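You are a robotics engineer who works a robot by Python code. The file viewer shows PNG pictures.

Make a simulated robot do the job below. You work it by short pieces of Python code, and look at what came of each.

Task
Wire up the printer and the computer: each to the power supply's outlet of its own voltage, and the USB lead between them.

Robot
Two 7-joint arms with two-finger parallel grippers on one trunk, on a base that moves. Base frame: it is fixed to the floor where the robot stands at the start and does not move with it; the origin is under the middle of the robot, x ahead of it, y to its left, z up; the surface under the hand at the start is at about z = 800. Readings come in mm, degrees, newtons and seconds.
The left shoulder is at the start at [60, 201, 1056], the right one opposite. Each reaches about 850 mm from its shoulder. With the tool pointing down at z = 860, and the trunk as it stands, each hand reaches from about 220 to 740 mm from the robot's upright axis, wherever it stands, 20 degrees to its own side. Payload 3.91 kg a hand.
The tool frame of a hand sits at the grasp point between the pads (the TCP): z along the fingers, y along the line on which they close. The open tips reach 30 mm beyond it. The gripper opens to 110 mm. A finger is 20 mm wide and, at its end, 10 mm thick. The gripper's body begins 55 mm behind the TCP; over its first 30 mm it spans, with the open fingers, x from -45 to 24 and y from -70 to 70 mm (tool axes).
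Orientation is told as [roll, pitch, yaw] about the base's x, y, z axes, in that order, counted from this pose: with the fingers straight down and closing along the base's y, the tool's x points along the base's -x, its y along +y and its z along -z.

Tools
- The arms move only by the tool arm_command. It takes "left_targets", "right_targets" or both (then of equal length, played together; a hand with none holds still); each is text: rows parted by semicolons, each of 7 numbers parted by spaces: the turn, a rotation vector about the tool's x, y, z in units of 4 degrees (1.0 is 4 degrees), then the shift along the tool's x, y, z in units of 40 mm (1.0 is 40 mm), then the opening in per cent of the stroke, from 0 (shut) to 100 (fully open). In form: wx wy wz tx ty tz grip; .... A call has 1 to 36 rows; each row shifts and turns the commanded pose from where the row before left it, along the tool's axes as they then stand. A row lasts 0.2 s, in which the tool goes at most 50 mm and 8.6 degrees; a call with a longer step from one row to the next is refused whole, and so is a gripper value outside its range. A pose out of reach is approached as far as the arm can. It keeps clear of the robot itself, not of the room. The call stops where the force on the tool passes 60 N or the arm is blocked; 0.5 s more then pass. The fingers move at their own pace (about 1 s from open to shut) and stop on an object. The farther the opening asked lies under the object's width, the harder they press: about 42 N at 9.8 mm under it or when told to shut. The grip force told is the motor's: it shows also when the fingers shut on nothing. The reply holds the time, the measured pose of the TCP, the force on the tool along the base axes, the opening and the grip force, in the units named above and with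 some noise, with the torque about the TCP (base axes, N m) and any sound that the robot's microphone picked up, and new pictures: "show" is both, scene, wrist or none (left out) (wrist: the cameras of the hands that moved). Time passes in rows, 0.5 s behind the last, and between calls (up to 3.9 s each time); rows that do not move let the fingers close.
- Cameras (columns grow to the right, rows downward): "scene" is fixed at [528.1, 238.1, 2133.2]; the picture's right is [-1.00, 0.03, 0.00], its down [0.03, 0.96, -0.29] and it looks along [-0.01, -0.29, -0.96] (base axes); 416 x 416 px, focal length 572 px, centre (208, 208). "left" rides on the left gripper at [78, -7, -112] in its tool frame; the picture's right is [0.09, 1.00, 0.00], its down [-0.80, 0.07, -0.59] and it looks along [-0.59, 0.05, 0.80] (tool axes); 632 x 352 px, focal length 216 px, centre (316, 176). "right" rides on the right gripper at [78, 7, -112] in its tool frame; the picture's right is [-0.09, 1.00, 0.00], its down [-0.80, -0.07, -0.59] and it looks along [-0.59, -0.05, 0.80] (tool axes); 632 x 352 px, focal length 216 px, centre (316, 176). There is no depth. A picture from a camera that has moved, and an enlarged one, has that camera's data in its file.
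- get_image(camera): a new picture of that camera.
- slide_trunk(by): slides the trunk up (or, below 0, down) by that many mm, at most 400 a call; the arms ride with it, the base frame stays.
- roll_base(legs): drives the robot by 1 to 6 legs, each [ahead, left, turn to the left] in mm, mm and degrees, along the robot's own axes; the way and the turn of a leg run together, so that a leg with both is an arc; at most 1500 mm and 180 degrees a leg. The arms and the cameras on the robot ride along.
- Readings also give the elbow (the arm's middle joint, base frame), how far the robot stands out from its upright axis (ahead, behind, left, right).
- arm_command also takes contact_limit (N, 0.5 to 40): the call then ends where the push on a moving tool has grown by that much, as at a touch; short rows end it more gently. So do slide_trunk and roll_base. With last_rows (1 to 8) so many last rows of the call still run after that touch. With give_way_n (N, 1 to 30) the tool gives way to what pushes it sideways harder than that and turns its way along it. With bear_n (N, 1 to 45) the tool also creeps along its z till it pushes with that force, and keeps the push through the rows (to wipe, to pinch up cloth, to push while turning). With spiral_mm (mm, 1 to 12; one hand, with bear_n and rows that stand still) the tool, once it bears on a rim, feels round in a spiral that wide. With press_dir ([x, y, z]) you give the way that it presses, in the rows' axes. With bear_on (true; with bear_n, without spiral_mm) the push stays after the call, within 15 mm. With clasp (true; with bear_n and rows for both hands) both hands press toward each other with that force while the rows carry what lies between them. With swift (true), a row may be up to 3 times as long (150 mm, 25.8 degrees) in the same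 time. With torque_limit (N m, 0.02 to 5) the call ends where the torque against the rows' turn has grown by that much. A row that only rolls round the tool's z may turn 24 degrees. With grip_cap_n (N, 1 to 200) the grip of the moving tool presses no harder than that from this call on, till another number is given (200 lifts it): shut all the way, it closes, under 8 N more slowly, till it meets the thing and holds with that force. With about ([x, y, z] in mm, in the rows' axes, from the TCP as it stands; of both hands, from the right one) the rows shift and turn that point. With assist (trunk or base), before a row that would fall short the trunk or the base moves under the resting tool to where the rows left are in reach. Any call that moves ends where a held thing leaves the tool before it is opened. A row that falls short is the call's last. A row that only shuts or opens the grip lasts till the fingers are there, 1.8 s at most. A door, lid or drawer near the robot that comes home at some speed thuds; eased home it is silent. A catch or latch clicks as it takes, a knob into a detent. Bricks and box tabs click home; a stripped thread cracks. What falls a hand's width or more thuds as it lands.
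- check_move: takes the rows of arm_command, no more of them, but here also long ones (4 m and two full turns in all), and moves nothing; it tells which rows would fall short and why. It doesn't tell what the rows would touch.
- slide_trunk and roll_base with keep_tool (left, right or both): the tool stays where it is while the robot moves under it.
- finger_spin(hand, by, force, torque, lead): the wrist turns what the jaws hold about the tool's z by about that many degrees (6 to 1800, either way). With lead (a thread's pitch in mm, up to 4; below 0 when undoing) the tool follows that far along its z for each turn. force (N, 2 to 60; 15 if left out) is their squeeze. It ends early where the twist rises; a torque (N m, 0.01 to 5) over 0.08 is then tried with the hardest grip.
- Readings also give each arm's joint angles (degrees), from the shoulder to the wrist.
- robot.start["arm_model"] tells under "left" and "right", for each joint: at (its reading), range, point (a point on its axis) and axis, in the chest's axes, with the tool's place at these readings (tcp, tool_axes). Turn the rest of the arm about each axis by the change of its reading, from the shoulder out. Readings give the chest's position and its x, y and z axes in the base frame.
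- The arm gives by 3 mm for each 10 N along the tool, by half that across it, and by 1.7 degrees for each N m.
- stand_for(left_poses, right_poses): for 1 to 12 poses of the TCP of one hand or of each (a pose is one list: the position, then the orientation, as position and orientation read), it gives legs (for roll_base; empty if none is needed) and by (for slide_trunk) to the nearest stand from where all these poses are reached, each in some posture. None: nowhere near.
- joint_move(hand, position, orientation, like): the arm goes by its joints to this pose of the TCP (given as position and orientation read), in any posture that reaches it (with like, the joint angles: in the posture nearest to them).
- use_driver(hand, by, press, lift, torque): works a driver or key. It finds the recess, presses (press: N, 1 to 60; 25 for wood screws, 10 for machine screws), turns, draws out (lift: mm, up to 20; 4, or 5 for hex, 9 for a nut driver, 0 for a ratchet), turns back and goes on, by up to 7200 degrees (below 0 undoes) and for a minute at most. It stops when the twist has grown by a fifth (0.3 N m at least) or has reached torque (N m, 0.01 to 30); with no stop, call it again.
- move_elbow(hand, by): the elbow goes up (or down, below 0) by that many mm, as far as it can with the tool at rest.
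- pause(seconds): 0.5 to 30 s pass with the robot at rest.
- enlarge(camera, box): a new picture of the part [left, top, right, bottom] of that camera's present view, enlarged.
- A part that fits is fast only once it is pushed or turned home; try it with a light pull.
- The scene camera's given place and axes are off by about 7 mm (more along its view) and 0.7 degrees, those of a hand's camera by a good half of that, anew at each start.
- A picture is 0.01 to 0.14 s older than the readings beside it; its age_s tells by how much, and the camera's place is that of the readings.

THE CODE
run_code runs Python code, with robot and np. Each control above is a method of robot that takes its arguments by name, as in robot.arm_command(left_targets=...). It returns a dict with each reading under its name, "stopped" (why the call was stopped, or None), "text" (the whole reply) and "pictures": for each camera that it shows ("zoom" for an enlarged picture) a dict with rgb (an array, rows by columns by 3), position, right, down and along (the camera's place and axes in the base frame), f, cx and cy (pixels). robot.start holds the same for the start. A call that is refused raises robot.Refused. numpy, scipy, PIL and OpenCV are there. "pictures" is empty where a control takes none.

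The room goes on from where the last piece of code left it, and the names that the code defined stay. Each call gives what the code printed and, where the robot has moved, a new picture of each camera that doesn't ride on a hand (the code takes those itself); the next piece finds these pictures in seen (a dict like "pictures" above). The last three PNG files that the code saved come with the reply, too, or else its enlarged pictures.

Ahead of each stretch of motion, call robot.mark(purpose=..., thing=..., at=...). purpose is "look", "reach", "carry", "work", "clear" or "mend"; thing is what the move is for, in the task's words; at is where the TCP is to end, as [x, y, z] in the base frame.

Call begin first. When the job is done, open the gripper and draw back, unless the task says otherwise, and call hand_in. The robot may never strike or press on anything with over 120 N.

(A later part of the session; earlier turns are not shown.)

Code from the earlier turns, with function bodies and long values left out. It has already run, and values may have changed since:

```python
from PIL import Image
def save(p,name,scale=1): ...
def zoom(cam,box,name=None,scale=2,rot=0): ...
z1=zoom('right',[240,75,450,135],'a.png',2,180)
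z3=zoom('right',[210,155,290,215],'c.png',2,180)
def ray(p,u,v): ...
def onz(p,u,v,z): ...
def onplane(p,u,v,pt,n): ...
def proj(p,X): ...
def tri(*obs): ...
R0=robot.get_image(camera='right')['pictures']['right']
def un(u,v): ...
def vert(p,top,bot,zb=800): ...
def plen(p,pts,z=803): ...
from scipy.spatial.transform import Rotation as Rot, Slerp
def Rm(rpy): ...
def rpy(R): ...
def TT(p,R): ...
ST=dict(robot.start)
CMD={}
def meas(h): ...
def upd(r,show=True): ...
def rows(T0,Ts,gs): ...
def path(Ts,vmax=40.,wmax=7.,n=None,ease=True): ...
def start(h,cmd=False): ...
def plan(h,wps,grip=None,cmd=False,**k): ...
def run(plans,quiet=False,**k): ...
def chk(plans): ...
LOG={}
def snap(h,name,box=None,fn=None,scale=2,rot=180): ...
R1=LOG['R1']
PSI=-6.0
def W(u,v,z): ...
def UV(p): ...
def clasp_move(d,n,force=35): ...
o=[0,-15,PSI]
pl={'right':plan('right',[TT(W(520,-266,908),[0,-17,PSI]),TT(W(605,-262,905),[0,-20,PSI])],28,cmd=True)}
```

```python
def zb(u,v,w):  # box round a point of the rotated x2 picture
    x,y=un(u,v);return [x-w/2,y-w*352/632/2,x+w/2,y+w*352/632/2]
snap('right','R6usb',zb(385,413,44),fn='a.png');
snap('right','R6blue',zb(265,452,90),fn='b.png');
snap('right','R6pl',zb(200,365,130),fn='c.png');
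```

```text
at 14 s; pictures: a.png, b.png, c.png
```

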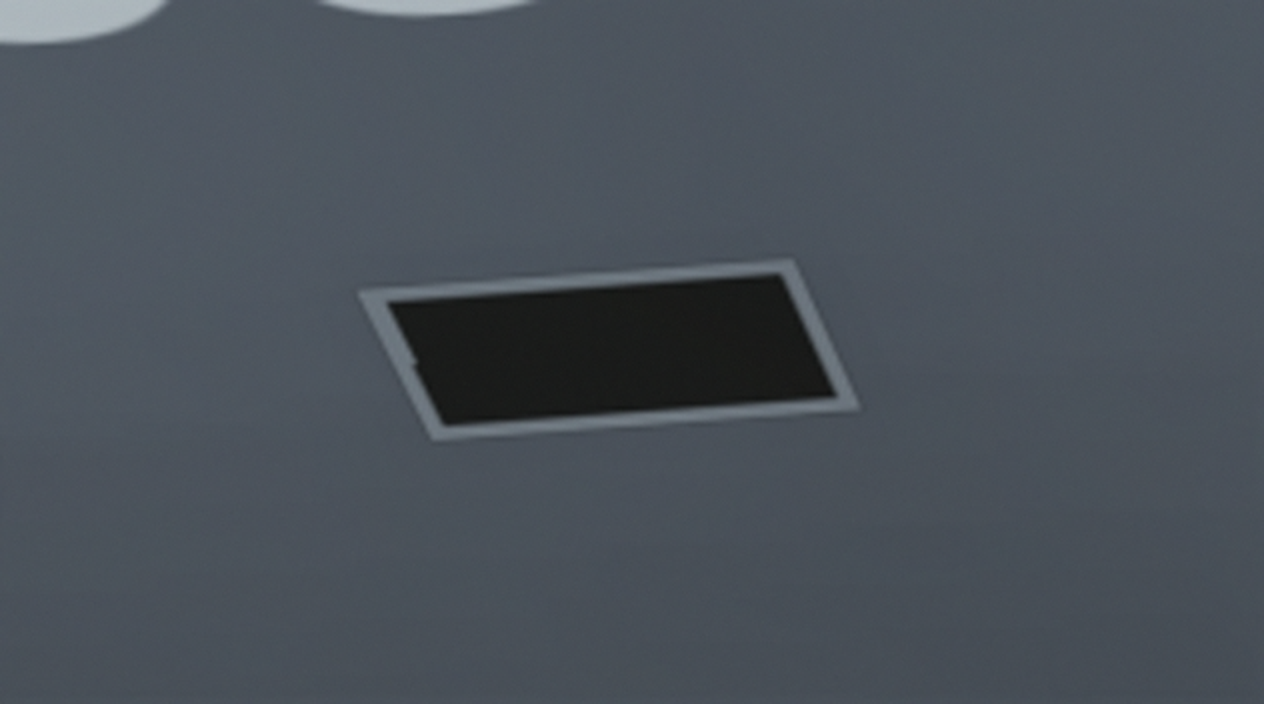

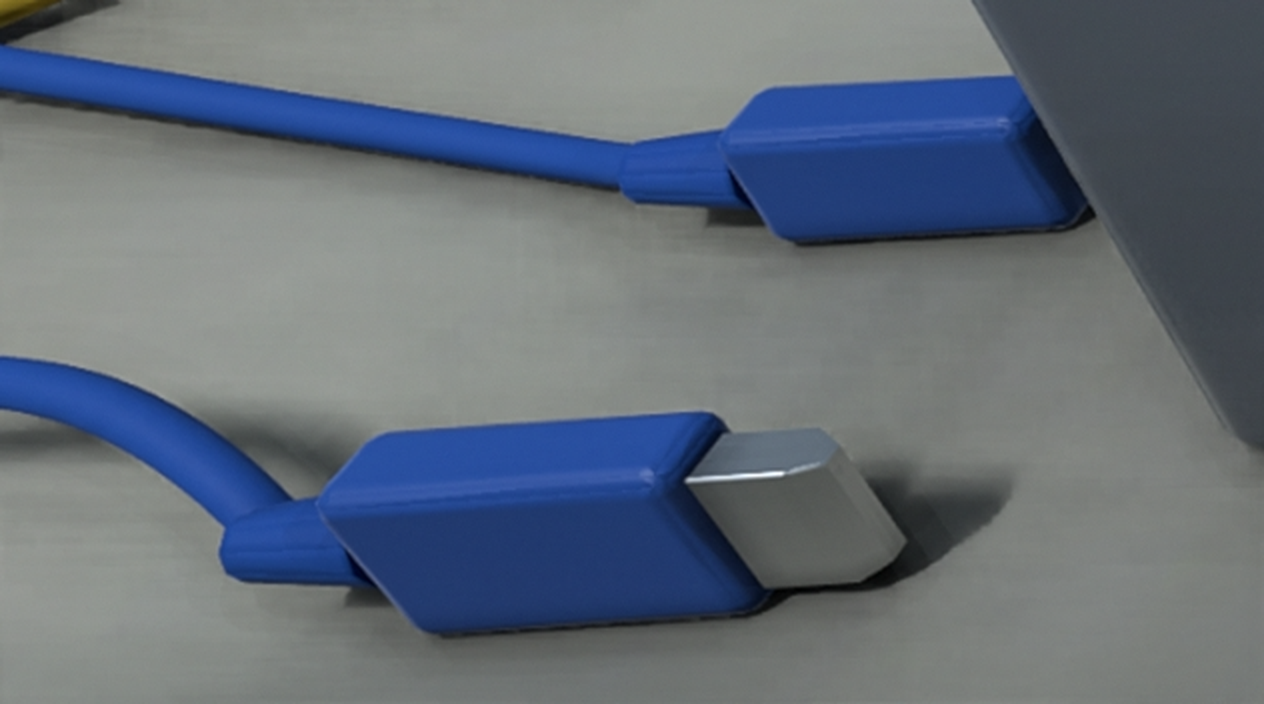

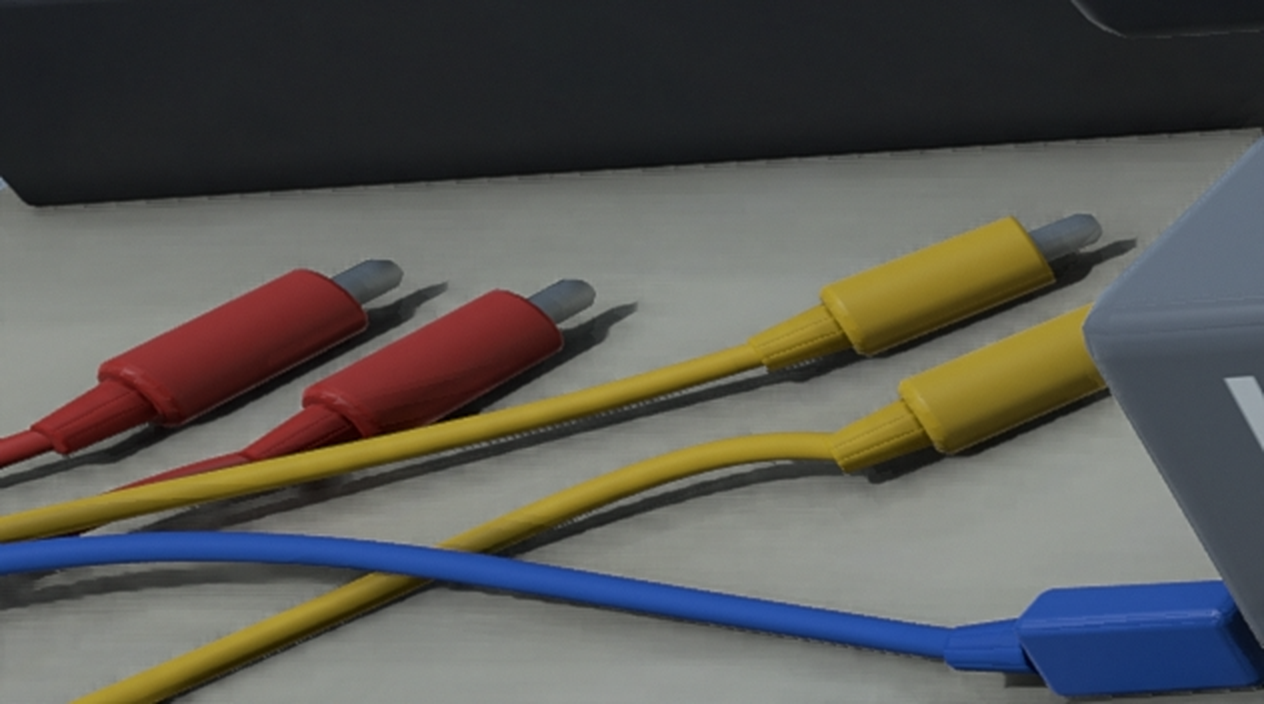

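```python
np.set_printoptions(precision=2,suppress=True)
for n,(u,v) in dict(pc19=(500,405),ps24=(654,393),ps12=(749,387),ps19=(842,381)).items(): snap('right','R6'+n,zb(u,v,60))
def sheet(ims,fn,cols=2):
    ims=[Image.fromarray(i) if not isinstance(i,Image.Image) else i for i in ims];w,h=ims[0].size;rws=-(-len(ims)//cols)
    S_=Image.new('RGB',(w*cols,h*rws))
    for i,m in enumerate(ims): S_.paste(m,((i%cols)*w,(i//cols)*h))
    S_.save(fn)
sheet([LOG['R6'+n]['rgb'][::-1,::-1] for n in('pc19','ps24','ps12','ps19')],'a.png')
R6=LOG['R6'];Z=LOG['R6z']
print('ps12',tri((Z,*un(895,380)),(z3,*un(743,337)),(LOG['R1z'],*un(972,92))))
print('ps19',tri((Z,*un(1092,367)),(LOG['R1z'],*un(1080,93))))
print('screw',tri((Z,*un(891,521)),(z3,*un(706,491))))
for n,(u,v) in dict(pcBL=(70,549),pcBR=(520,519),psBL=(605,510),psBR=(1148,468)).items(): print(n,UV(onz(Z,*un(u,v),800)))
```

```text
ps12 (array([ 625.74, -380.17,  843.26]), [2.6216441355165356, 1.355350192440385, 1.30016808085572])
ps19 (array([ 621.64, -429.61,  841.59]), [1.8350770287232336, 1.8350770287233806])
screw (array([ 621.4 , -383.38,  796.42]), [2.2563370630971207, 2.2563370630972397])
pcBL [665.89 -96.53 800.  ]
pcBR [ 664.42 -214.75  800.  ]
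psBL [ 665.33 -237.58  800.  ]
psBR [ 665.62 -388.56  800.  ]
at 14 s; pictures: a.png
```

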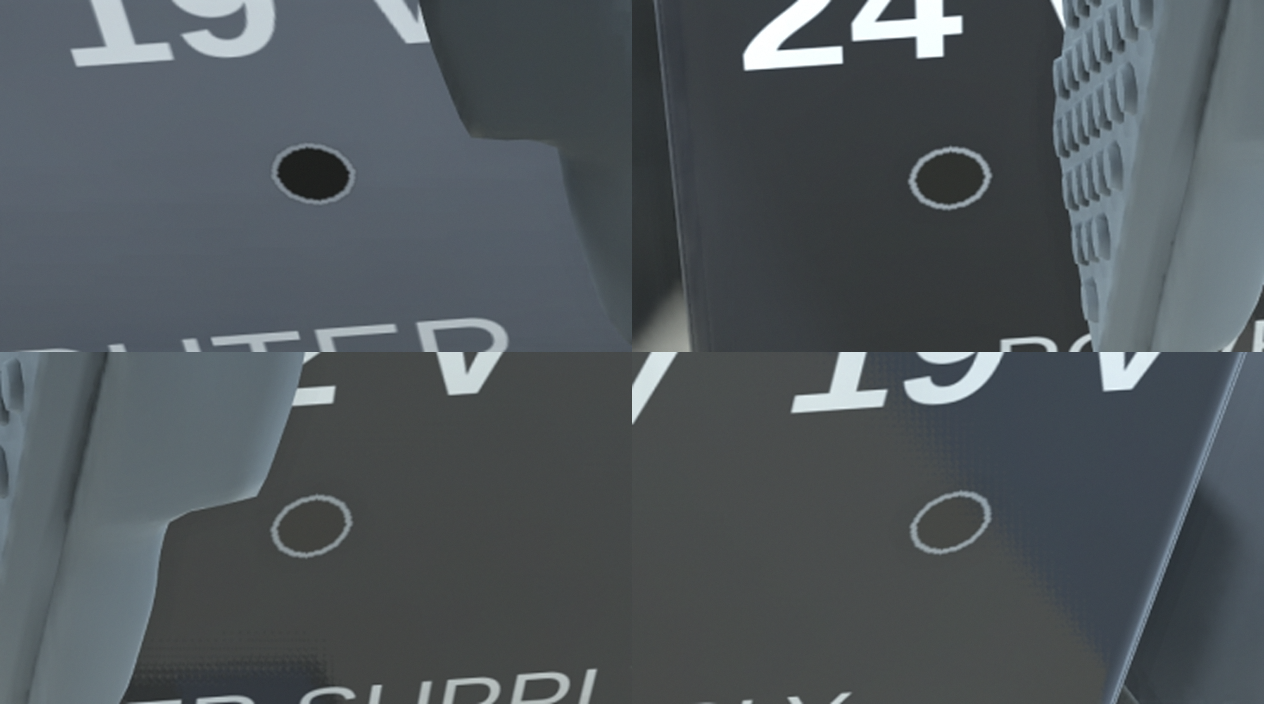

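```python
from scipy import ndimage as ndi
from scipy.optimize import least_squares, minimize
def projN(p,X):
    X=np.asarray(X,float)-p['position'];a=X@p['along']
    return p['cx']+p['f']*(X@p['right'])/a,p['cy']+p['f']*(X@p['down'])/a
def samp(p,X,g=None):
    u,v=projN(p,X);g=p['rgb'].astype(float).mean(2) if g is None else g
    return ndi.map_coordinates(g,[v-.5,u-.5],order=1,mode='nearest')
def rectify(p,c,e1,e2,h1,h2,res=.05):
    a=np.arange(-h1,h1,res);b=np.arange(-h2,h2,res);A,B=np.meshgrid(a,b)
    X=np.array(c)+A[...,None]*e1+B[...,None]*e2
    return np.stack([samp(p,X,p['rgb'][...,k].astype(float)) for k in range(3)],-1).astype(np.uint8)
EU,EV,EZ=W(1,0,0),W(0,1,0),np.array([0,0,1.])
def ring(p,c,ev=None,search=4,r0=3.8):
    ev=EV if ev is None else ev
    g=ndi.gaussian_filter(p['rgb'].astype(float).mean(2),1);th=np.linspace(0,2*np.pi,90,endpoint=False)
    C=np.outer(np.cos(th),ev)+np.outer(np.sin(th),EZ)
    def sc(x):
        cc=c+x[0]*ev+x[1]*EZ;return -np.mean(np.clip(2*samp(p,cc+C*x[2],g)-samp(p,cc+C*(x[2]+.7),g)-samp(p,cc+C*(x[2]-.7),g),-20,200))
    best=min(([a,b,r] for a in np.arange(-search,search+.01,.4) for b in np.arange(-search,search+.01,.4) for r in(r0-.3,r0,r0+.3)),key=sc)
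    x=minimize(sc,best,method='Nelder-Mead',options=dict(initial_simplex=np.r_[[best],best+.2*np.eye(3)],xatol=.005)).x
    return c+x[0]*ev+x[1]*EZ,x[2],-sc(x)
def slot(p,c,w0,h0,ev=None,search=4):
    ev=EV if ev is None else ev
    g=ndi.gaussian_filter(p['rgb'].astype(float).mean(2),1);t=np.linspace(-.8,.8,15)
    def sc(x):
        cc=c+x[0]*ev+x[1]*EZ;s=0
        for sg in(-1,1):
            P=cc+np.outer(t*x[2],ev)+sg*x[3]*EZ;s+=np.mean(samp(p,P+sg*.25*EZ,g)-samp(p,P-sg*.25*EZ,g))
            P=cc+np.outer(t*x[3],EZ)+sg*x[2]*ev;s+=np.mean(samp(p,P+sg*.25*ev,g)-samp(p,P-sg*.25*ev,g))
        return -s
    best=min(([a,b,w0/2,h0/2] for a in np.arange(-search,search+.01,.25) for b in np.arange(-search,search+.01,.25)),key=sc)
    x=minimize(sc,best,method='Nelder-Mead',options=dict(initial_simplex=np.r_[[best],best+.2*np.eye(4)],xatol=.005)).x
    return c+x[0]*ev+x[1]*EZ,2*x[2:],-sc(x)
OBS=[];PT={}
def addobs(name,pic,X): OBS.append((name,pic,proj(LOG[pic],X)))
for n in('pc19','ps24','ps12','ps19'):
    p=LOG['R6'+n];c=onplane(p,316,176,W(665,0,0),EU);X,r_,s_=ring(p,c,search=2);PT[n]=X;addobs(n,'R6'+n,X);print(n,UV(X),r_,s_)
p=LOG['R6usb'];c=onplane(p,*un(612,349),W(665,0,0),EU);X,wh,s_=slot(p,c,13.2,5.7,search=1);PT['pcusb']=X;addobs('pcusb','R6usb',X);print(UV(X),wh,s_)
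p=LOG['R6blue']
for n,(u,v,z) in dict(b2front=(680,440,816),b2rear=(350,470,816),b2botfront=(765,610,800),b2botrear=(425,633,800),b1rear=(745,115,814)).items(): print(n,UV(onz(p,*un(u,v),z)))
robot.mark(purpose='reach',thing='USB lead',at=list(W(640,-145,905)))
pl={'right':plan('right',[TT(W(632,-215,906),[0,-10,PSI]),TT(W(642,-145,905),[0,0,PSI-3])],30)}
chk(pl);run(pl)
snap('right','R7',fn='a.png');
```

```text
pc19 [ 665.   -182.38  838.21] 3.7001201746571466 135.54492331685108
ps24 [ 665.   -262.18  838.36] 3.7377451329124756 199.45113247867536
ps12 [ 665.   -312.27  838.41] 3.741118773073495 148.5319512507575
ps19 [ 665.   -362.62  838.5 ] 3.755430973094102 157.77963619716485
[ 665.   -124.84  838.1 ] [13.63  5.9 ] 346.87474931433695
b2front [656.47 -64.56 816.  ]
b2rear [655.94 -41.34 816.  ]
b2botfront [653.63 -64.83 800.  ]
b2botrear [653.96 -39.56 800.  ]
b1rear [695.64 -45.87 814.  ]
every row is in reach
t 16.0 stopped: None
  left [452.0, 89.2, 900.7] [0.2, -14.9, -6.1] F [-0.4, -0.5, -0.1] M [-0.02, 0.01, -0.03] w 0.2 30.4 elb [267.3, 248.6, 1338.4]
  right [623.8, -210.8, 905.3] [-0.3, 0.1, -9.3] F [-0.1, -0.2, -0.4] M [0.0, 0.0, -0.01] w 33.0 0.1 elb [351.7, -161.9, 1267.1]
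at 16 s; pictures: scene, a.png
```

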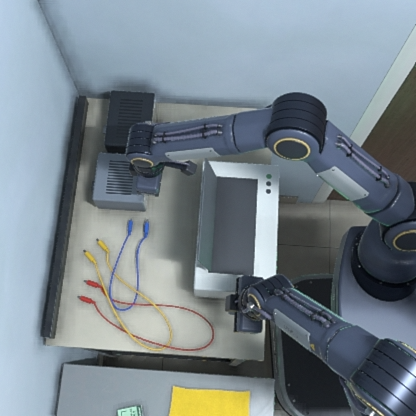

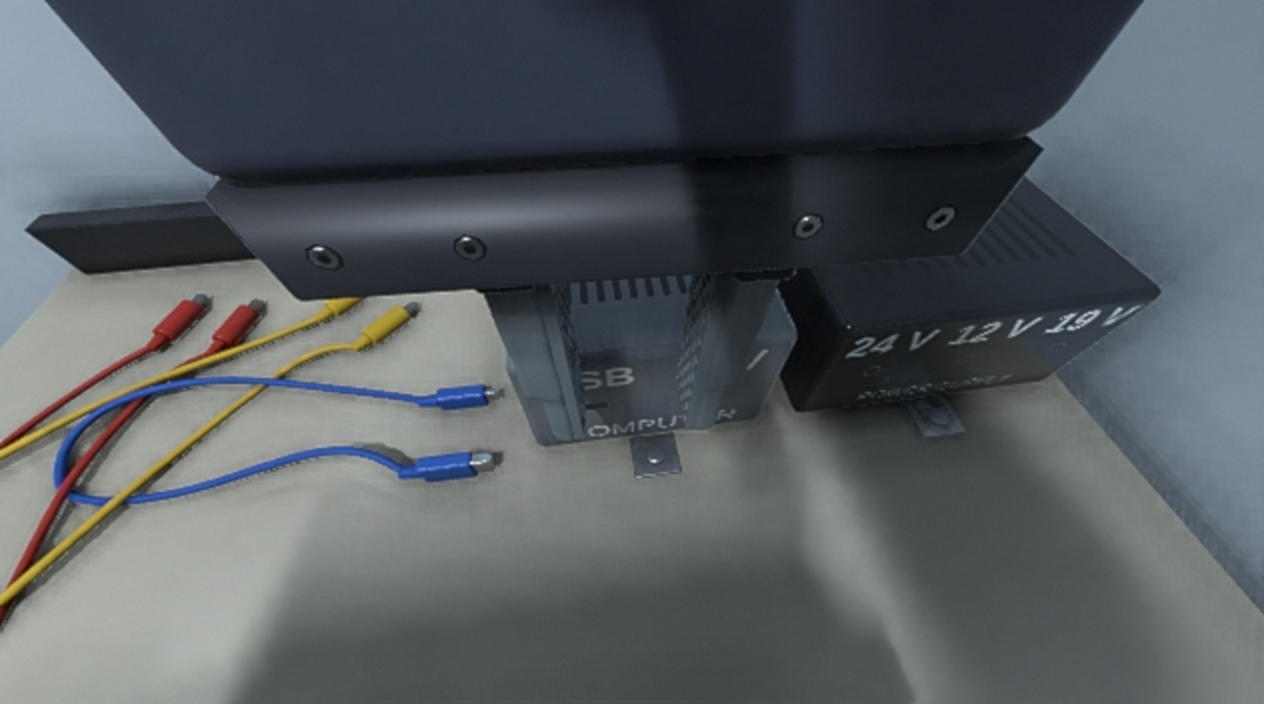

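```python
def zat(h,name,X,w=60,fn=None,scale=2):
    p=snap(h,'_tmp');x,y=proj(p,X);hh=w*352/632 if h!='scene' else w
    return snap(h,name,[x-w/2,y-hh/2,x+w/2,y+hh/2],fn=fn,scale=scale)
for n in('ps24','ps12','ps19'):
    p=zat('right','R7'+n,PT[n]);X,r_,s_=ring(p,PT[n],search=6);addobs(n,'R7'+n,X);print(n,UV(X),r_,s_)
snap('right','R7b2',zb(455,466,60),fn='a.png');snap('right','R7b1',zb(460,397,60),fn='b.png')
snap('right','R7s1',zb(656,456,60));snap('right','R7s2',zb(934,415,60));snap('right','R7usb',zb(598,405,60))
sheet([LOG[n]['rgb'][::-1,::-1] for n in('R7s1','R7s2','R7usb','R7ps19')],'c.png')
```

```text
ps24 [ 665.   -266.98  837.45] 3.7625296271695046 87.40751420588445
ps12 [ 665.   -318.04  837.38] 3.7827667099491915 63.03067021715086
ps19 [ 665.   -369.35  837.33] 3.806455429892173 93.04344289505102
at 16 s; pictures: a.png, b.png, c.png
```

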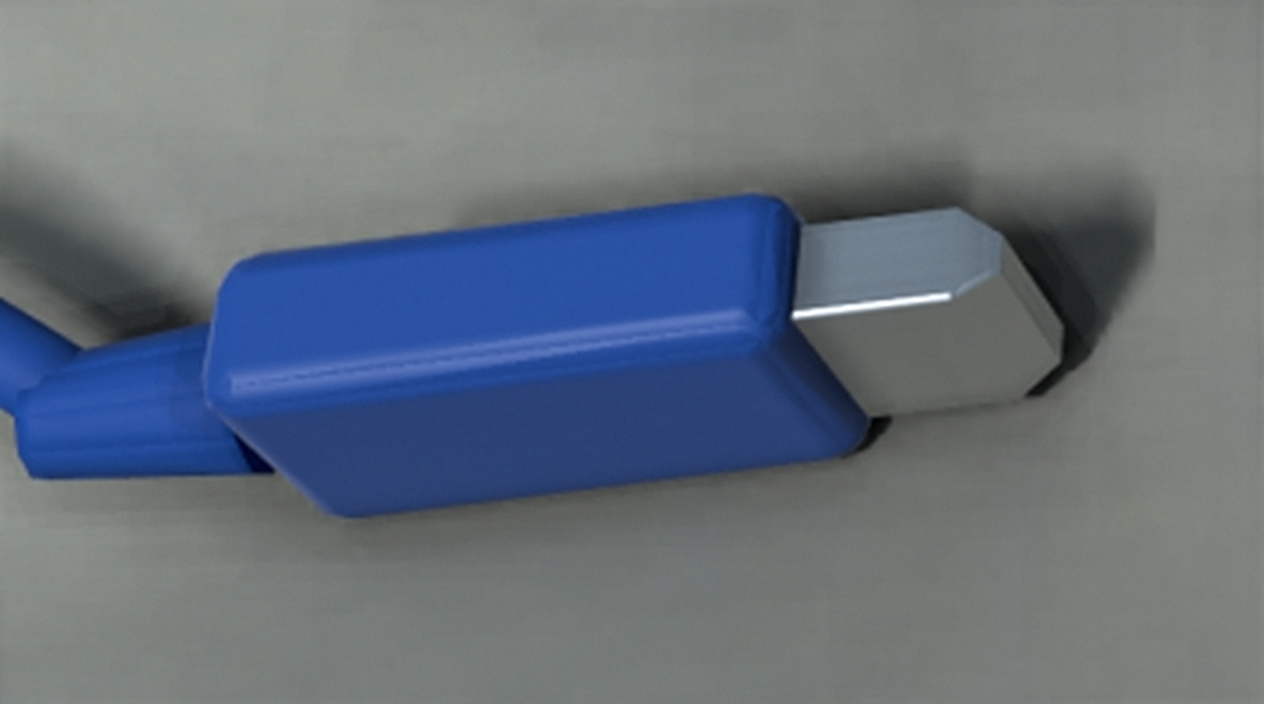

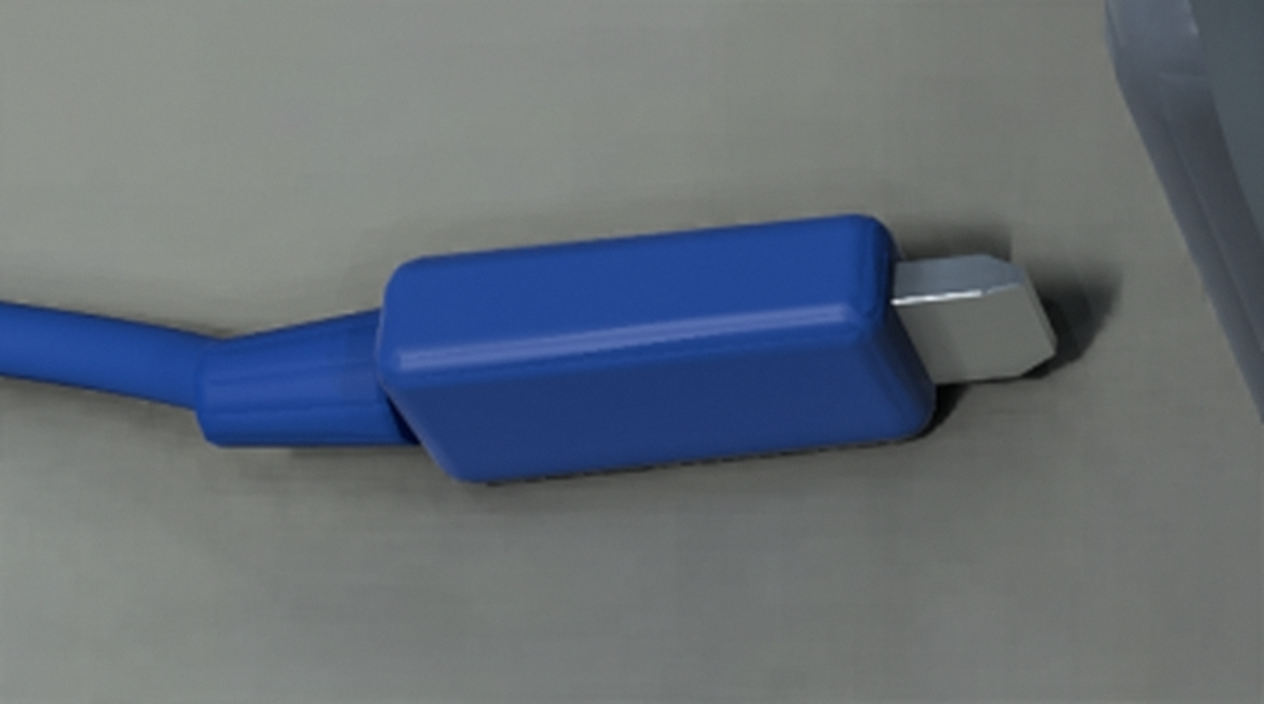

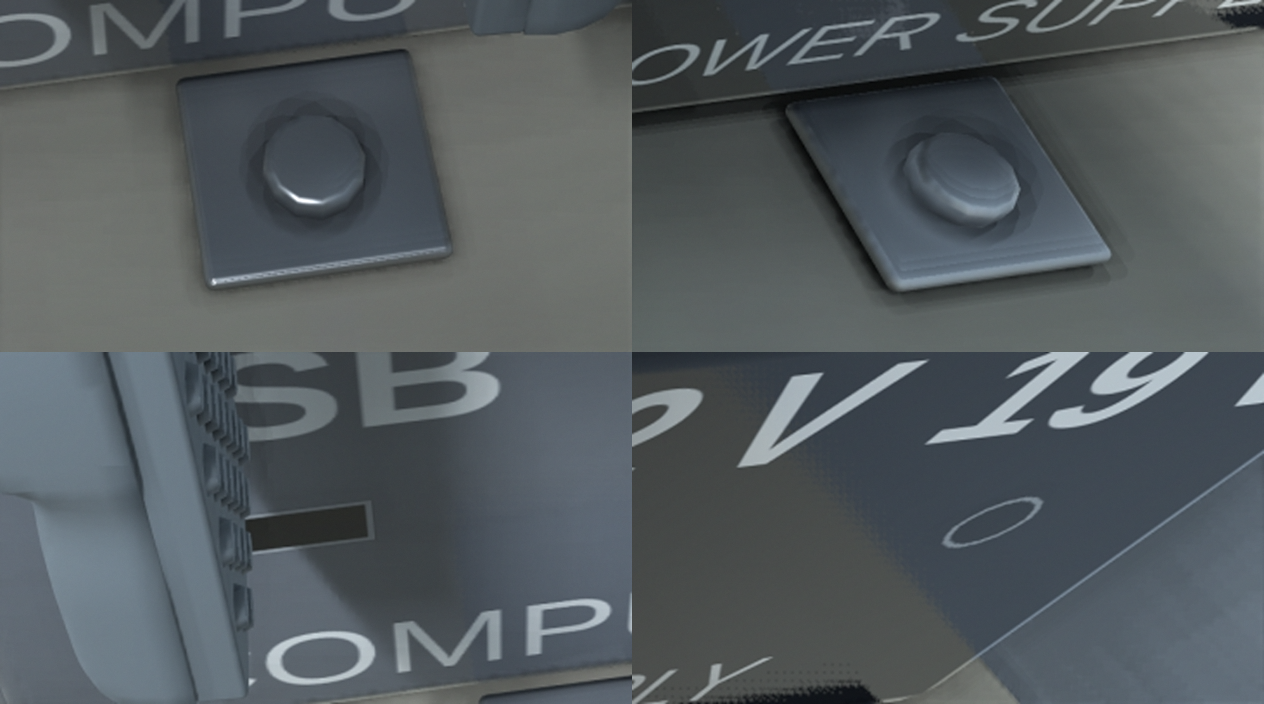

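```python
np.set_printoptions(precision=4,suppress=True)
for n in('R7','R7b2','R7b1','R7s1','R7ps19'): print(LOG[n]['position'],LOG[n]['along'],LOG[n]['f'])
np.set_printoptions(precision=2,suppress=True)
for n,p in dict(z1=z1,z3=z3,R0=R0).items(): LOG[n]=dict(p,hand='right')
def ao(name,pic,u,v,sheet_=False):
    OBS.append((name,pic,np.array((632-u,352-v) if sheet_ else un(u,v),float)))
ao('scr1','R6z',277,569);ao('scr1','R7s1',314,160,True)
ao('scr2','R6z',891,521);ao('scr2','R7s2',966-632,170,True);ao('scr2','z3',707,490)
ao('br1a','R6z',219,613);ao('br1a','R7s1',208,290,True)
ao('br1b','R6z',320,605);ao('br1b','R7s1',452,255,True)
ao('br2a','R6z',854,564);ao('br2a','R7s2',893-632,293,True);ao('br2a','z3',651,541)
ao('br2b','R6z',949,557);ao('br2b','R7s2',1111-632,260,True)
ao('t1','R6blue',783,475);ao('t1','R7b2',951,296)
ao('t2','R6blue',820,429);ao('t2','R7b2',958,208)
ao('t3','R6blue',859,582);ao('t3','R7b2',1026,397)
ao('ps12','z3',743,337);ao('ps12','R1z',972,92);ao('ps19','R1z',1080,93)
ao('green','z1',1105,260);ao('green','R1z',1023,471);ao('green','R2',256,508);ao('green','R3',369,495)
ao('panel','z1',1063,168);ao('panel','R1z',963,386);ao('panel','R2',288,392);ao('panel','R3',376,382)
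ao('panelL','R1z',235,374)
def corr(p,d):
    A=np.c_[p['right'],p['down'],p['along']];U,_,Vt=np.linalg.svd(A);A=U@Vt
    B=A@Rot.from_rotvec(np.radians(d[3:])).as_matrix();q=dict(p);q.update(position=np.array(p['position'])+A@d[:3],right=B[:,0],down=B[:,1],along=B[:,2]);return q
def bundle(extra=None,verbose=True):
    names=sorted({o[0] for o in OBS if sum(q[0]==o[0] for q in OBS)>1});ob=[o for o in OBS if o[0] in names]
    X0=np.array([tri(*[(LOG[pic],*uv) for n,pic,uv in ob if n==m])[0] for m in names])
    def res(x):
        d=x[:6];X=x[6:].reshape(-1,3);out=[d[:3]/3,d[3:]/.35];C={}
        for n,pic,uv in ob:
            if pic not in C: C[pic]=corr(LOG[pic],d)
            q=C[pic];P=X[names.index(n)];dist=np.linalg.norm(P-q['position'])
            sig=np.hypot(q['f']*np.hypot(.2/dist,.001),.7)
            out.append((proj(q,P)-uv)/sig)
        if extra: out.append(extra(d,dict(zip(names,X))))
        return np.concatenate(out)
    s=least_squares(res,np.r_[np.zeros(6),X0.ravel()],loss='soft_l1');X=dict(zip(names,s.x[6:].reshape(-1,3)))
    cov=np.linalg.inv(s.jac.T@s.jac);sd=np.sqrt(np.diag(cov))
    if verbose:
        print('d',s.x[:6],'sd',sd[:6],'rms',np.sqrt(np.mean(s.fun**2)))
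        for i,n in enumerate(names): print(n,UV(X[n]),sd[6+3*i:9+3*i],[ (pic,round(float(np.linalg.norm(s.fun[6+2*j:8+2*j])),1)) for j,(m,pic,_) in enumerate(ob) if m==n])
    return s.x[:6],X
DR,XB=bundle()
```

```text
[ 546.4 -188.2 1016.8] [ 0.5751 -0.1498 -0.8043] 216.1
[ 546.4 -188.2 1016.8] [ 0.5751 -0.1498 -0.8043] 2276.7
[ 546.4 -188.2 1016.8] [ 0.5751 -0.1498 -0.8043] 2237.8
[ 546.4 -188.2 1016.8] [ 0.5751 -0.1498 -0.8043] 2276.7
[ 546.4 -188.2 1016.8] [ 0.5751 -0.1498 -0.8043] 2276.7
d [ 0.27 -1.35  5.07  0.02  0.56  0.22] sd [2.84 2.07 1.06 0.1  0.12 0.14] rms 0.57555240090872
br1a [ 642.   -141.46  799.6 ] [1.7  2.91 1.71] [('R6z', 0.4), ('R7s1', 0.3)]
br1b [ 642.17 -165.27  799.21] [1.73 2.9  1.7 ] [('R6z', 0.6), ('R7s1', 0.4)]
br2a [ 641.29 -295.45  799.54] [1.87 2.95 1.39] [('R6z', 0.5), ('R7s2', 0.4), ('z3', 0.6)]
br2b [ 641.17 -319.01  799.96] [1.88 2.97 1.42] [('R6z', 0.2), ('R7s2', 0.2)]
green [ 474.15 -213.04  909.18] [1.68 2.86 1.53] [('z1', 1.7), ('R1z', 0.8), ('R2', 0.6), ('R3', 1.2)]
panel [ 499.56 -204.96  910.11] [1.71 2.87 1.51] [('z1', 1.4), ('R1z', 0.7), ('R2', 0.4), ('R3', 0.5)]
ps12 [ 663.04 -307.59  838.85] [1.9  2.93 1.28] [('R6ps12', 0.1), ('R7ps12', 0.1), ('z3', 0.7), ('R1z', 1.7)]
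ps19 [ 662.81 -355.77  838.94] [1.98 2.97 1.27] [('R6ps19', 0.3), ('R7ps19', 0.1), ('R1z', 2.1)]
ps24 [ 663.18 -259.23  838.9 ] [1.83 2.91 1.35] [('R6ps24', 0.1), ('R7ps24', 0.1)]
scr1 [ 652.24 -153.36  802.16] [1.7  2.91 1.69] [('R6z', 0.4), ('R7s1', 0.3)]
scr2 [ 651.82 -307.73  802.72] [1.9  3.03 1.48] [('R6z', 1.2), ('R7s2', 0.3), ('z3', 0.9)]
t1 [656.2  -70.33 812.08] [1.55 2.96 1.74] [('R6blue', 0.2), ('R7b2', 0.3)]
t2 [660.65 -70.4  811.94] [1.54 2.96 1.73] [('R6blue', 0.0), ('R7b2', 0.1)]
t3 [655.78 -70.69 800.42] [1.56 2.96 1.77] [('R6blue', 0.3), ('R7b2', 0.4)]
at 16 s; pictures: none, as the robot has not moved
```

```python
snap('right','R7f',[270,120,365,173],fn='a.png')
p=corr(LOG['R7f'],DR);T=LOG['R7f']['T']
def totool(T,X): return (np.linalg.inv(T)@np.r_[X,1])[:3]
def fromtool(T,x): return (T@np.r_[x,1])[:3]
print(totool(T,p['position']))
for y in(-16.5,16.5):
    for x in(-10,-6,6,10):
        u,v=proj(p,fromtool(T,[x,y,30]));print(x,y,1264-2*u,704-2*v)
Image.fromarray(R1['rgb']).rotate(180).crop((180,120,460,240)).resize((1400,600),Image.LANCZOS).save('b.png')
```

```text
[  78.28    9.32 -106.53]
-10 -16.5 1001.6956196367976 111.90994389828711
-6 -16.5 1012.9801382863814 171.28894625496514
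6 -16.5 1048.9259092177208 360.43516357485333
10 -16.5 1061.6599595475907 427.44158432060914
-10 16.5 421.4043182551027 157.88361444488226
-6 16.5 424.1432146508505 218.44985937352396
6 16.5 432.87221068820895 411.47742799587445
10 16.5 435.9661649330923 479.89520052808246
at 16 s; pictures: a.png, b.png
```

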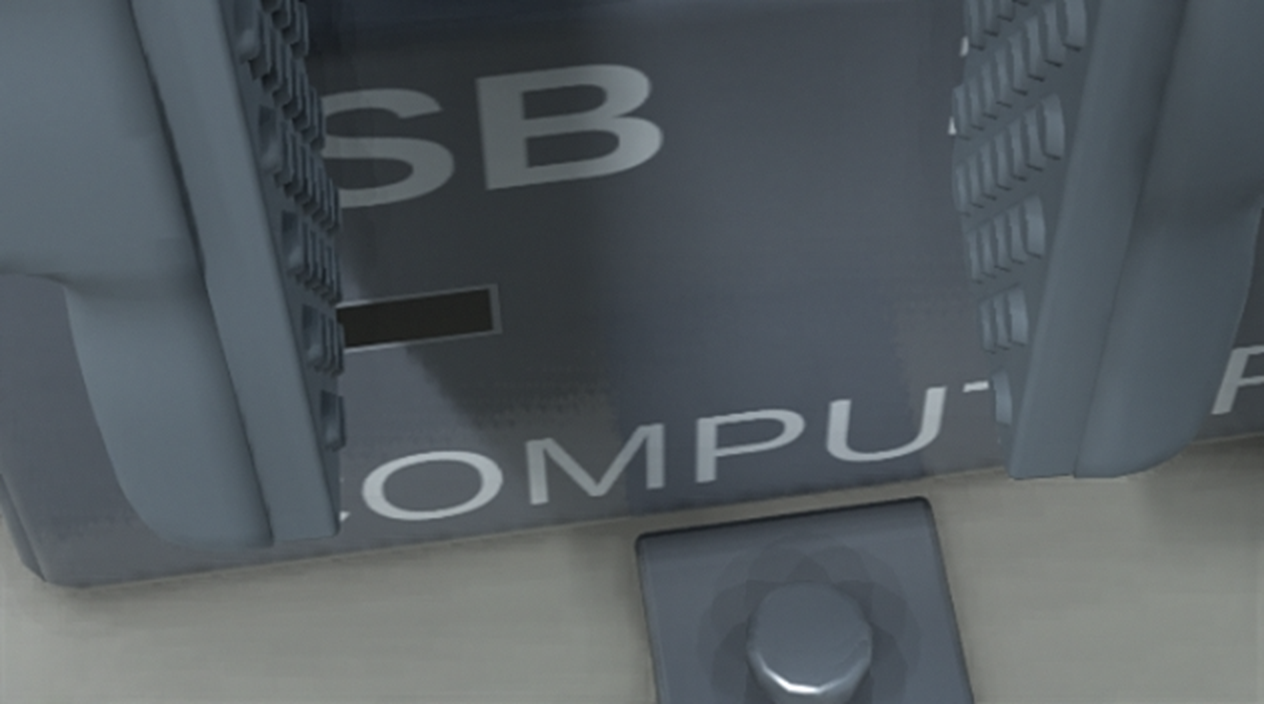

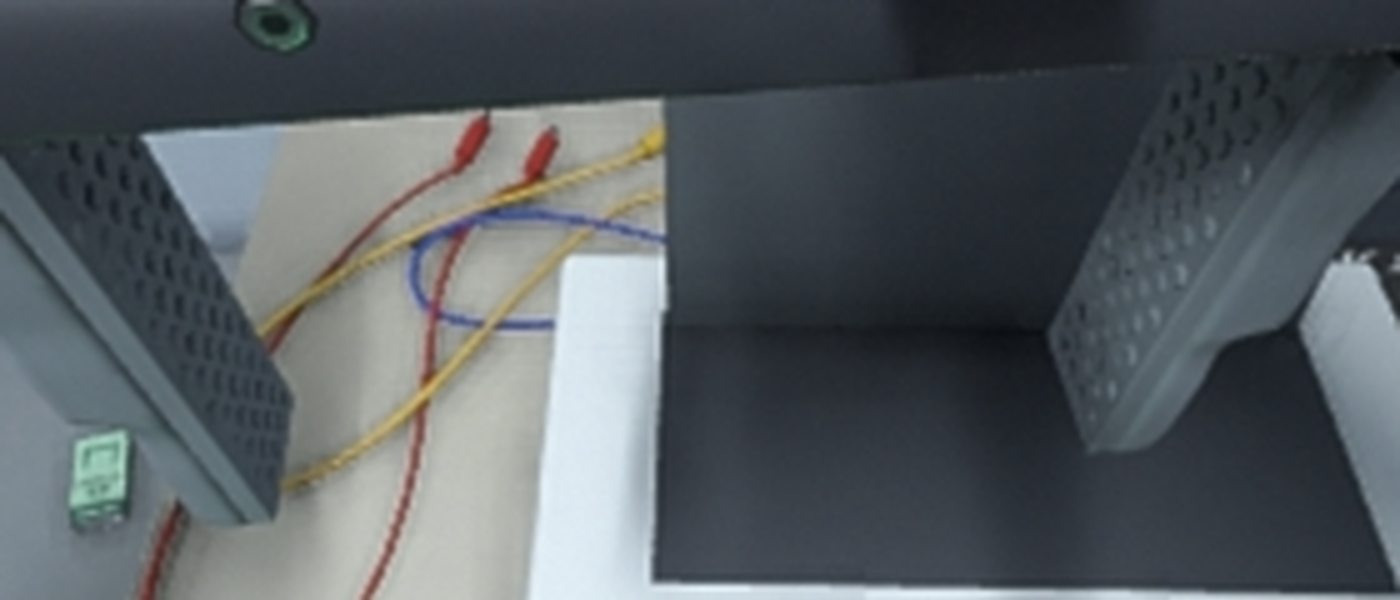

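```python
FOBS=[('R7f',33.0,1,1,un(338,535)),('R7f',33.0,1,-1,un(1010,477)),
      ('R1z',110.1,1,-1,un(659,246)),('R1z',110.1,-1,-1,un(620,135)),('z1',110.1,1,1,un(320,214)),('z1',110.1,-1,1,un(342,66))]
LOG['z1']['T']=TT(robot.start['right_position'],robot.start['right_orientation'])
# nominal camera in tool frame (mean over all pictures)
A_=[];P_=[]
for n,p in LOG.items():
    if p['hand']=='right' and 'T' in p:
        T=p['T'];A_.append(T[:3,:3].T@np.c_[p['right'],p['down'],p['along']]);P_.append(totool(T,p['position']))
U,_,Vt=np.linalg.svd(np.mean(A_,0));CA=U@Vt;CP=np.median(P_,0);print(CA,CP,np.std(P_,0))
def toolcam(p,d):
    q=dict(p);q.update(position=CP,right=CA[:,0],down=CA[:,1],along=CA[:,2]);return corr(q,d)
FX=[None]
def fing(d,X):
    def r_(f):
        out=[(f[0]-10)/1,(f[1]-28)/3,(f[2]-.5)/.7]
        for pic,w,sx,sy,uv in FOBS:
            q=toolcam(LOG[pic],d);out+=list((proj(q,[sx*f[0],sy*(w/2+f[2]),f[1]])-uv)/(q['f']*.3/147))
        return np.array(out)
    s=least_squares(r_,[10,27,.5]);FX[0]=s.x;return s.fun
DR,XB=bundle(fing);print(FX[0],fing(DR,None))
```

```text
[[-0.09 -0.8  -0.59]
 [ 1.   -0.07 -0.05]
 [-0.   -0.59  0.8 ]] [  79.26    8.41 -111.41] [0.62 0.64 0.58]
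d [-2.4   1.77  5.5   0.11  0.42  0.21] sd [0.28 0.25 0.6  0.06 0.08 0.1 ] rms 0.5643958474252103
br1a [ 643.73 -144.93  801.59] [0.56 0.32 1.03] [('R6z', 0.3), ('R7s1', 0.2)]
br1b [ 643.9  -168.69  801.16] [0.58 0.33 1.06] [('R6z', 0.6), ('R7s1', 0.4)]
br2a [ 643.08 -298.98  801.21] [0.58 0.63 0.92] [('R6z', 0.7), ('R7s2', 0.5), ('z3', 1.0)]
br2b [ 642.92 -322.55  801.67] [0.59 0.7  0.91] [('R6z', 0.1), ('R7s2', 0.1)]
green [ 476.1  -216.23  911.25] [0.5  0.37 0.74] [('z1', 1.9), ('R1z', 0.9), ('R2', 0.7), ('R3', 1.4)]
panel [ 501.5  -208.17  912.11] [0.6  0.38 0.72] [('z1', 1.6), ('R1z', 0.7), ('R2', 0.4), ('R3', 0.6)]
ps12 [ 664.9  -311.09  840.55] [0.59 0.48 0.66] [('R6ps12', 0.4), ('R7ps12', 0.2), ('z3', 1.0), ('R1z', 1.3)]
ps19 [ 664.68 -359.41  840.63] [0.64 0.63 0.68] [('R6ps19', 0.5), ('R7ps19', 0.2), ('R1z', 1.8)]
ps24 [ 665.   -262.6   840.68] [0.56 0.38 0.68] [('R6ps24', 0.2), ('R7ps24', 0.1)]
scr1 [ 653.95 -156.82  804.12] [0.6  0.32 1.05] [('R6z', 0.4), ('R7s1', 0.3)]
scr2 [ 653.61 -311.31  804.36] [0.64 0.92 1.08] [('R6z', 1.1), ('R7s2', 0.2), ('z3', 1.2)]
t1 [657.85 -74.08 814.16] [0.58 0.44 0.93] [('R6blue', 0.3), ('R7b2', 0.4)]
t2 [662.29 -74.15 814.01] [0.58 0.44 0.93] [('R6blue', 0.1), ('R7b2', 0.2)]
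t3 [657.42 -74.44 802.52] [0.61 0.46 0.99] [('R6blue', 0.5), ('R7b2', 0.5)]
[ 9.63 28.47  0.98] [-0.37  0.16  0.68  0.1   0.15  0.1  -0.03  0.07 -0.24 -0.1   0.01 -0.28
  0.08  0.02  0.23]
at 16 s; pictures: none, as the robot has not moved
```

```python
for n in('z1','R1','R2','R3','R4','R5','R6','R7'):
    p=LOG[n];T=p['T'];A=T[:3,:3].T@np.c_[p['right'],p['down'],p['along']]
    print(n,totool(T,p['position']),np.degrees(Rot.from_matrix(CA.T@A).as_rotvec()))
r=robot.get_image(camera='right');print(r.keys());print(r['text'])
print(ST['right_position'],ST['right_orientation'])
```

```text
z1 [  78.3    7.9 -111.8] [-0.02 -0.13 -0.05]
R1 [  78.69    7.8  -111.36] [-0.06  0.02  0.01]
R2 [  79.28    6.91 -111.18] [ 0.01 -0.06  0.  ]
R3 [  79.26    9.56 -110.5 ] [-0.05  0.15 -0.01]
R4 [  80.41    7.63 -111.39] [-0.08  0.02 -0.07]
R5 [  78.95    8.7  -112.96] [ 0.09 -0.07 -0.16]
R6 [  79.21    8.41 -112.41] [ 0.1  -0.07  0.01]
R7 [  80.23    9.21 -111.41] [-0.07  0.06  0.02]
dict_keys(['stopped', 'text', 'taken', 'pictures'])
taken
[623.8, -210.8, 905.3] [-0.3, 0.1, -9.3]
at 16 s; pictures: none, as the robot has not moved
```

```python
MNT=TT(CP,CA)
def camT(p):
    A=np.c_[p['right'],p['down'],p['along']];U,_,Vt=np.linalg.svd(A);return TT(p['position'],U@Vt)
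def toolT(p): return camT(p)@np.linalg.inv(MNT)
def now(h='right'):
    return toolT(snap('right','_now')) if h=='right' else meas(h)
def start(h,cmd=False): return CMD[h] if cmd and h in CMD else now(h)
def C(n): return corr(LOG[n],DR)
def show(T): return 'uvz %s rpy %s'%(UV(T[:3,3]),rpy(Rot.from_euler('z',-PSI,degrees=True).as_matrix()@T[:3,:3]))
def TW(u,v,z,roll=0,pitch=0,yaw=0): return TT(W(u,v,z),[roll,pitch,yaw+PSI])
p=C('R7b2');print([UV(onz(p,*un(u,v),816)) for u,v in[(780,262),(218,335)]])
p=C('R7b1');print([UV(onz(p,*un(u,v),814)) for u,v in[(880,270),(388,320)]])
for n,pic in(('pc19','R6pc19'),('pcusb','R6usb')):
    uv=[o[2] for o in OBS if o[0]==n][0];PT[n]=onplane(C(pic),*uv,W(665.4,0,0),EU);print(n,UV(PT[n]))
for n in('ps24','ps19'): PT[n]=XB[n]
robot.mark(purpose='reach',thing='USB lead',at=list(W(650,-54,880)))
pl={'right':plan('right',[TW(648,-85,900,0,0,-45),TW(650,-54,875,0,0,-90)],30)}
chk(pl);run(pl);print(show(now()),ST['right_joint angles'])
snap('right','R8',fn='a.png');zat('right','R8b2',W(660,-55,810),90,fn='b.png');
```

```text
[array([659.91, -66.84, 816.  ]), array([660.09, -41.89, 816.  ])]
[array([699.36, -70.65, 814.  ]), array([700.04, -45.61, 814.  ])]
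pc19 [ 665.4  -185.    840.54]
pcusb [ 665.4  -128.81  840.66]
every row is in reach
t 19.2 stopped: None
  left [452.0, 89.5, 900.7] [0.2, -14.9, -6.1] F [-0.9, 0.2, 0.1] M [0.01, 0.0, 0.01] w 0.2 30.7 elb [267.3, 248.6, 1338.4]
  right [641.1, -123.0, 875.4] [0.1, 0.1, -95.8] F [0.2, -0.5, 0.5] M [0.0, -0.01, -0.01] w 33.0 0.1 elb [380.3, -77.1, 1255.7]
uvz [647.42 -55.41 874.95] rpy [ -0.03   0.11 -89.87] [-11.3, 55.4, -31.4, 70.1, 6.7, 56.1, 85.0]
at 19 s; pictures: scene, a.png, b.png
```

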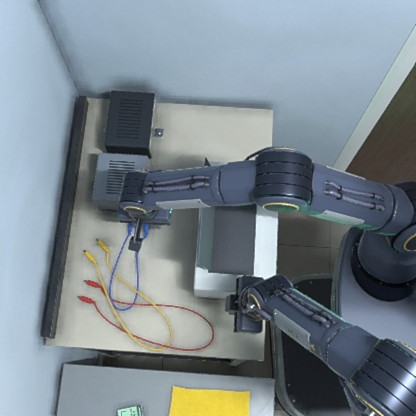

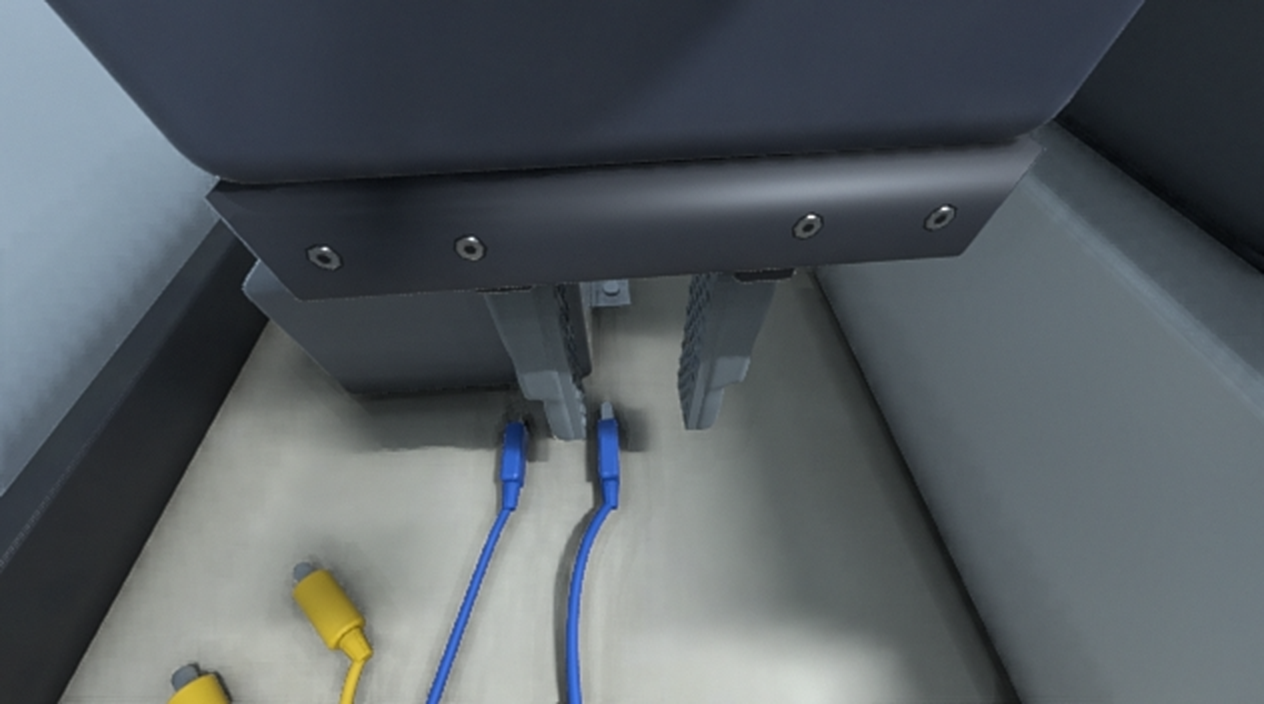

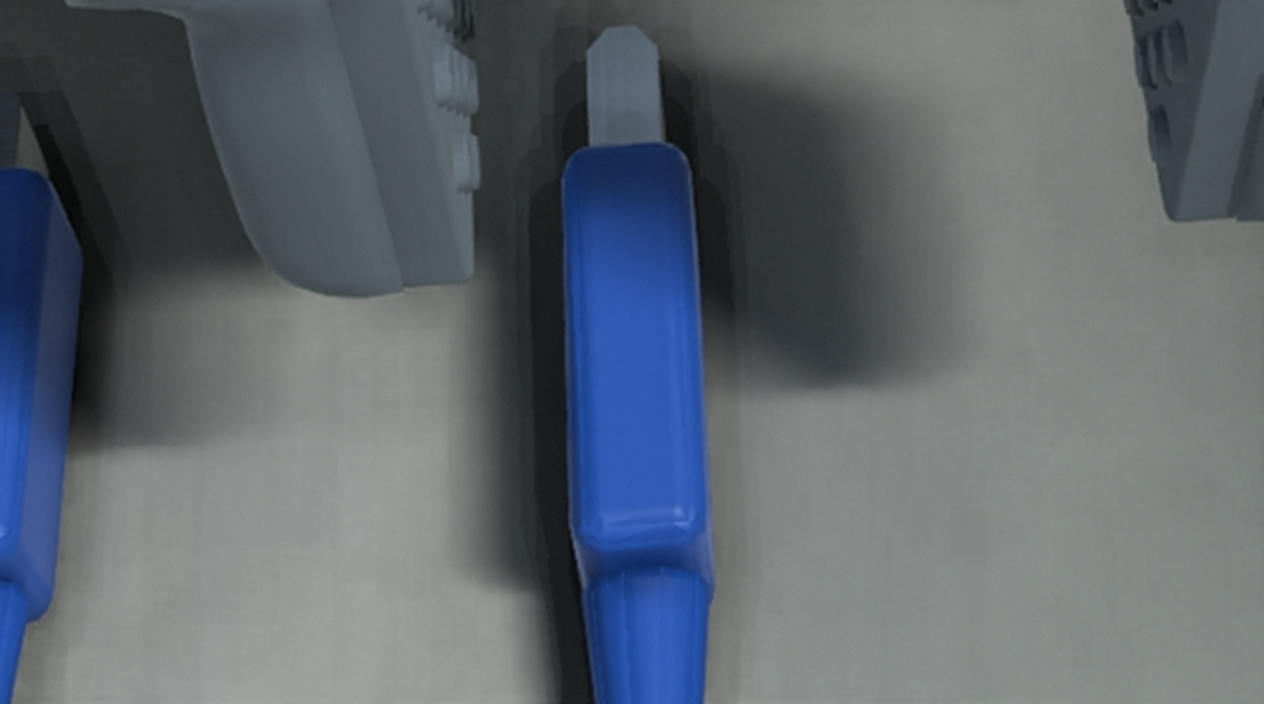

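```python
CP=np.array([78.,7,-112]);MNT=TT(CP,CA)
zat('right','R8s',XB['scr1'],50,fn='a.png')
zat('right','R8y',W(785,30,806),170,fn='b.png')
ao('t1','R8b2',658,47);ao('t2','R8b2',587,53)
DR,XB=bundle(fing);print(FX[0]);print(show(now()),UV(ST['right_position']))
for n in('br1a','br1b','scr1'): print(n,np.array([1264,704])-2*proj(C('R8s'),XB[n]))
```

```text
Traceback (most recent call last):
  File "code24", line 4, in <module>
    zat('right','R8y',W(785,30,806),170,fn='b.png')
    ~~~^^^^^^^^^^^^^^^^^^^^^^^^^^^^^^^^^^^^^^^^^^^^
  File "code18", line 4, in zat
    return snap(h,name,[x-w/2,y-hh/2,x+w/2,y+hh/2],fn=fn,scale=scale)
  File "code8", line 57, in snap
    p=robot.get_image(camera=h)['pictures'][h] if box is None else zoom(h,box)
                                                                   ~~~~^^^^^^^
  File "code2", line 3, in zoom
    r=robot.enlarge(camera=cam,box=[int(b) for b in box]); z=r['pictures']['zoom']
Refused: -65 is not a number from 0 to 352
at 19 s; pictures: a.png
```

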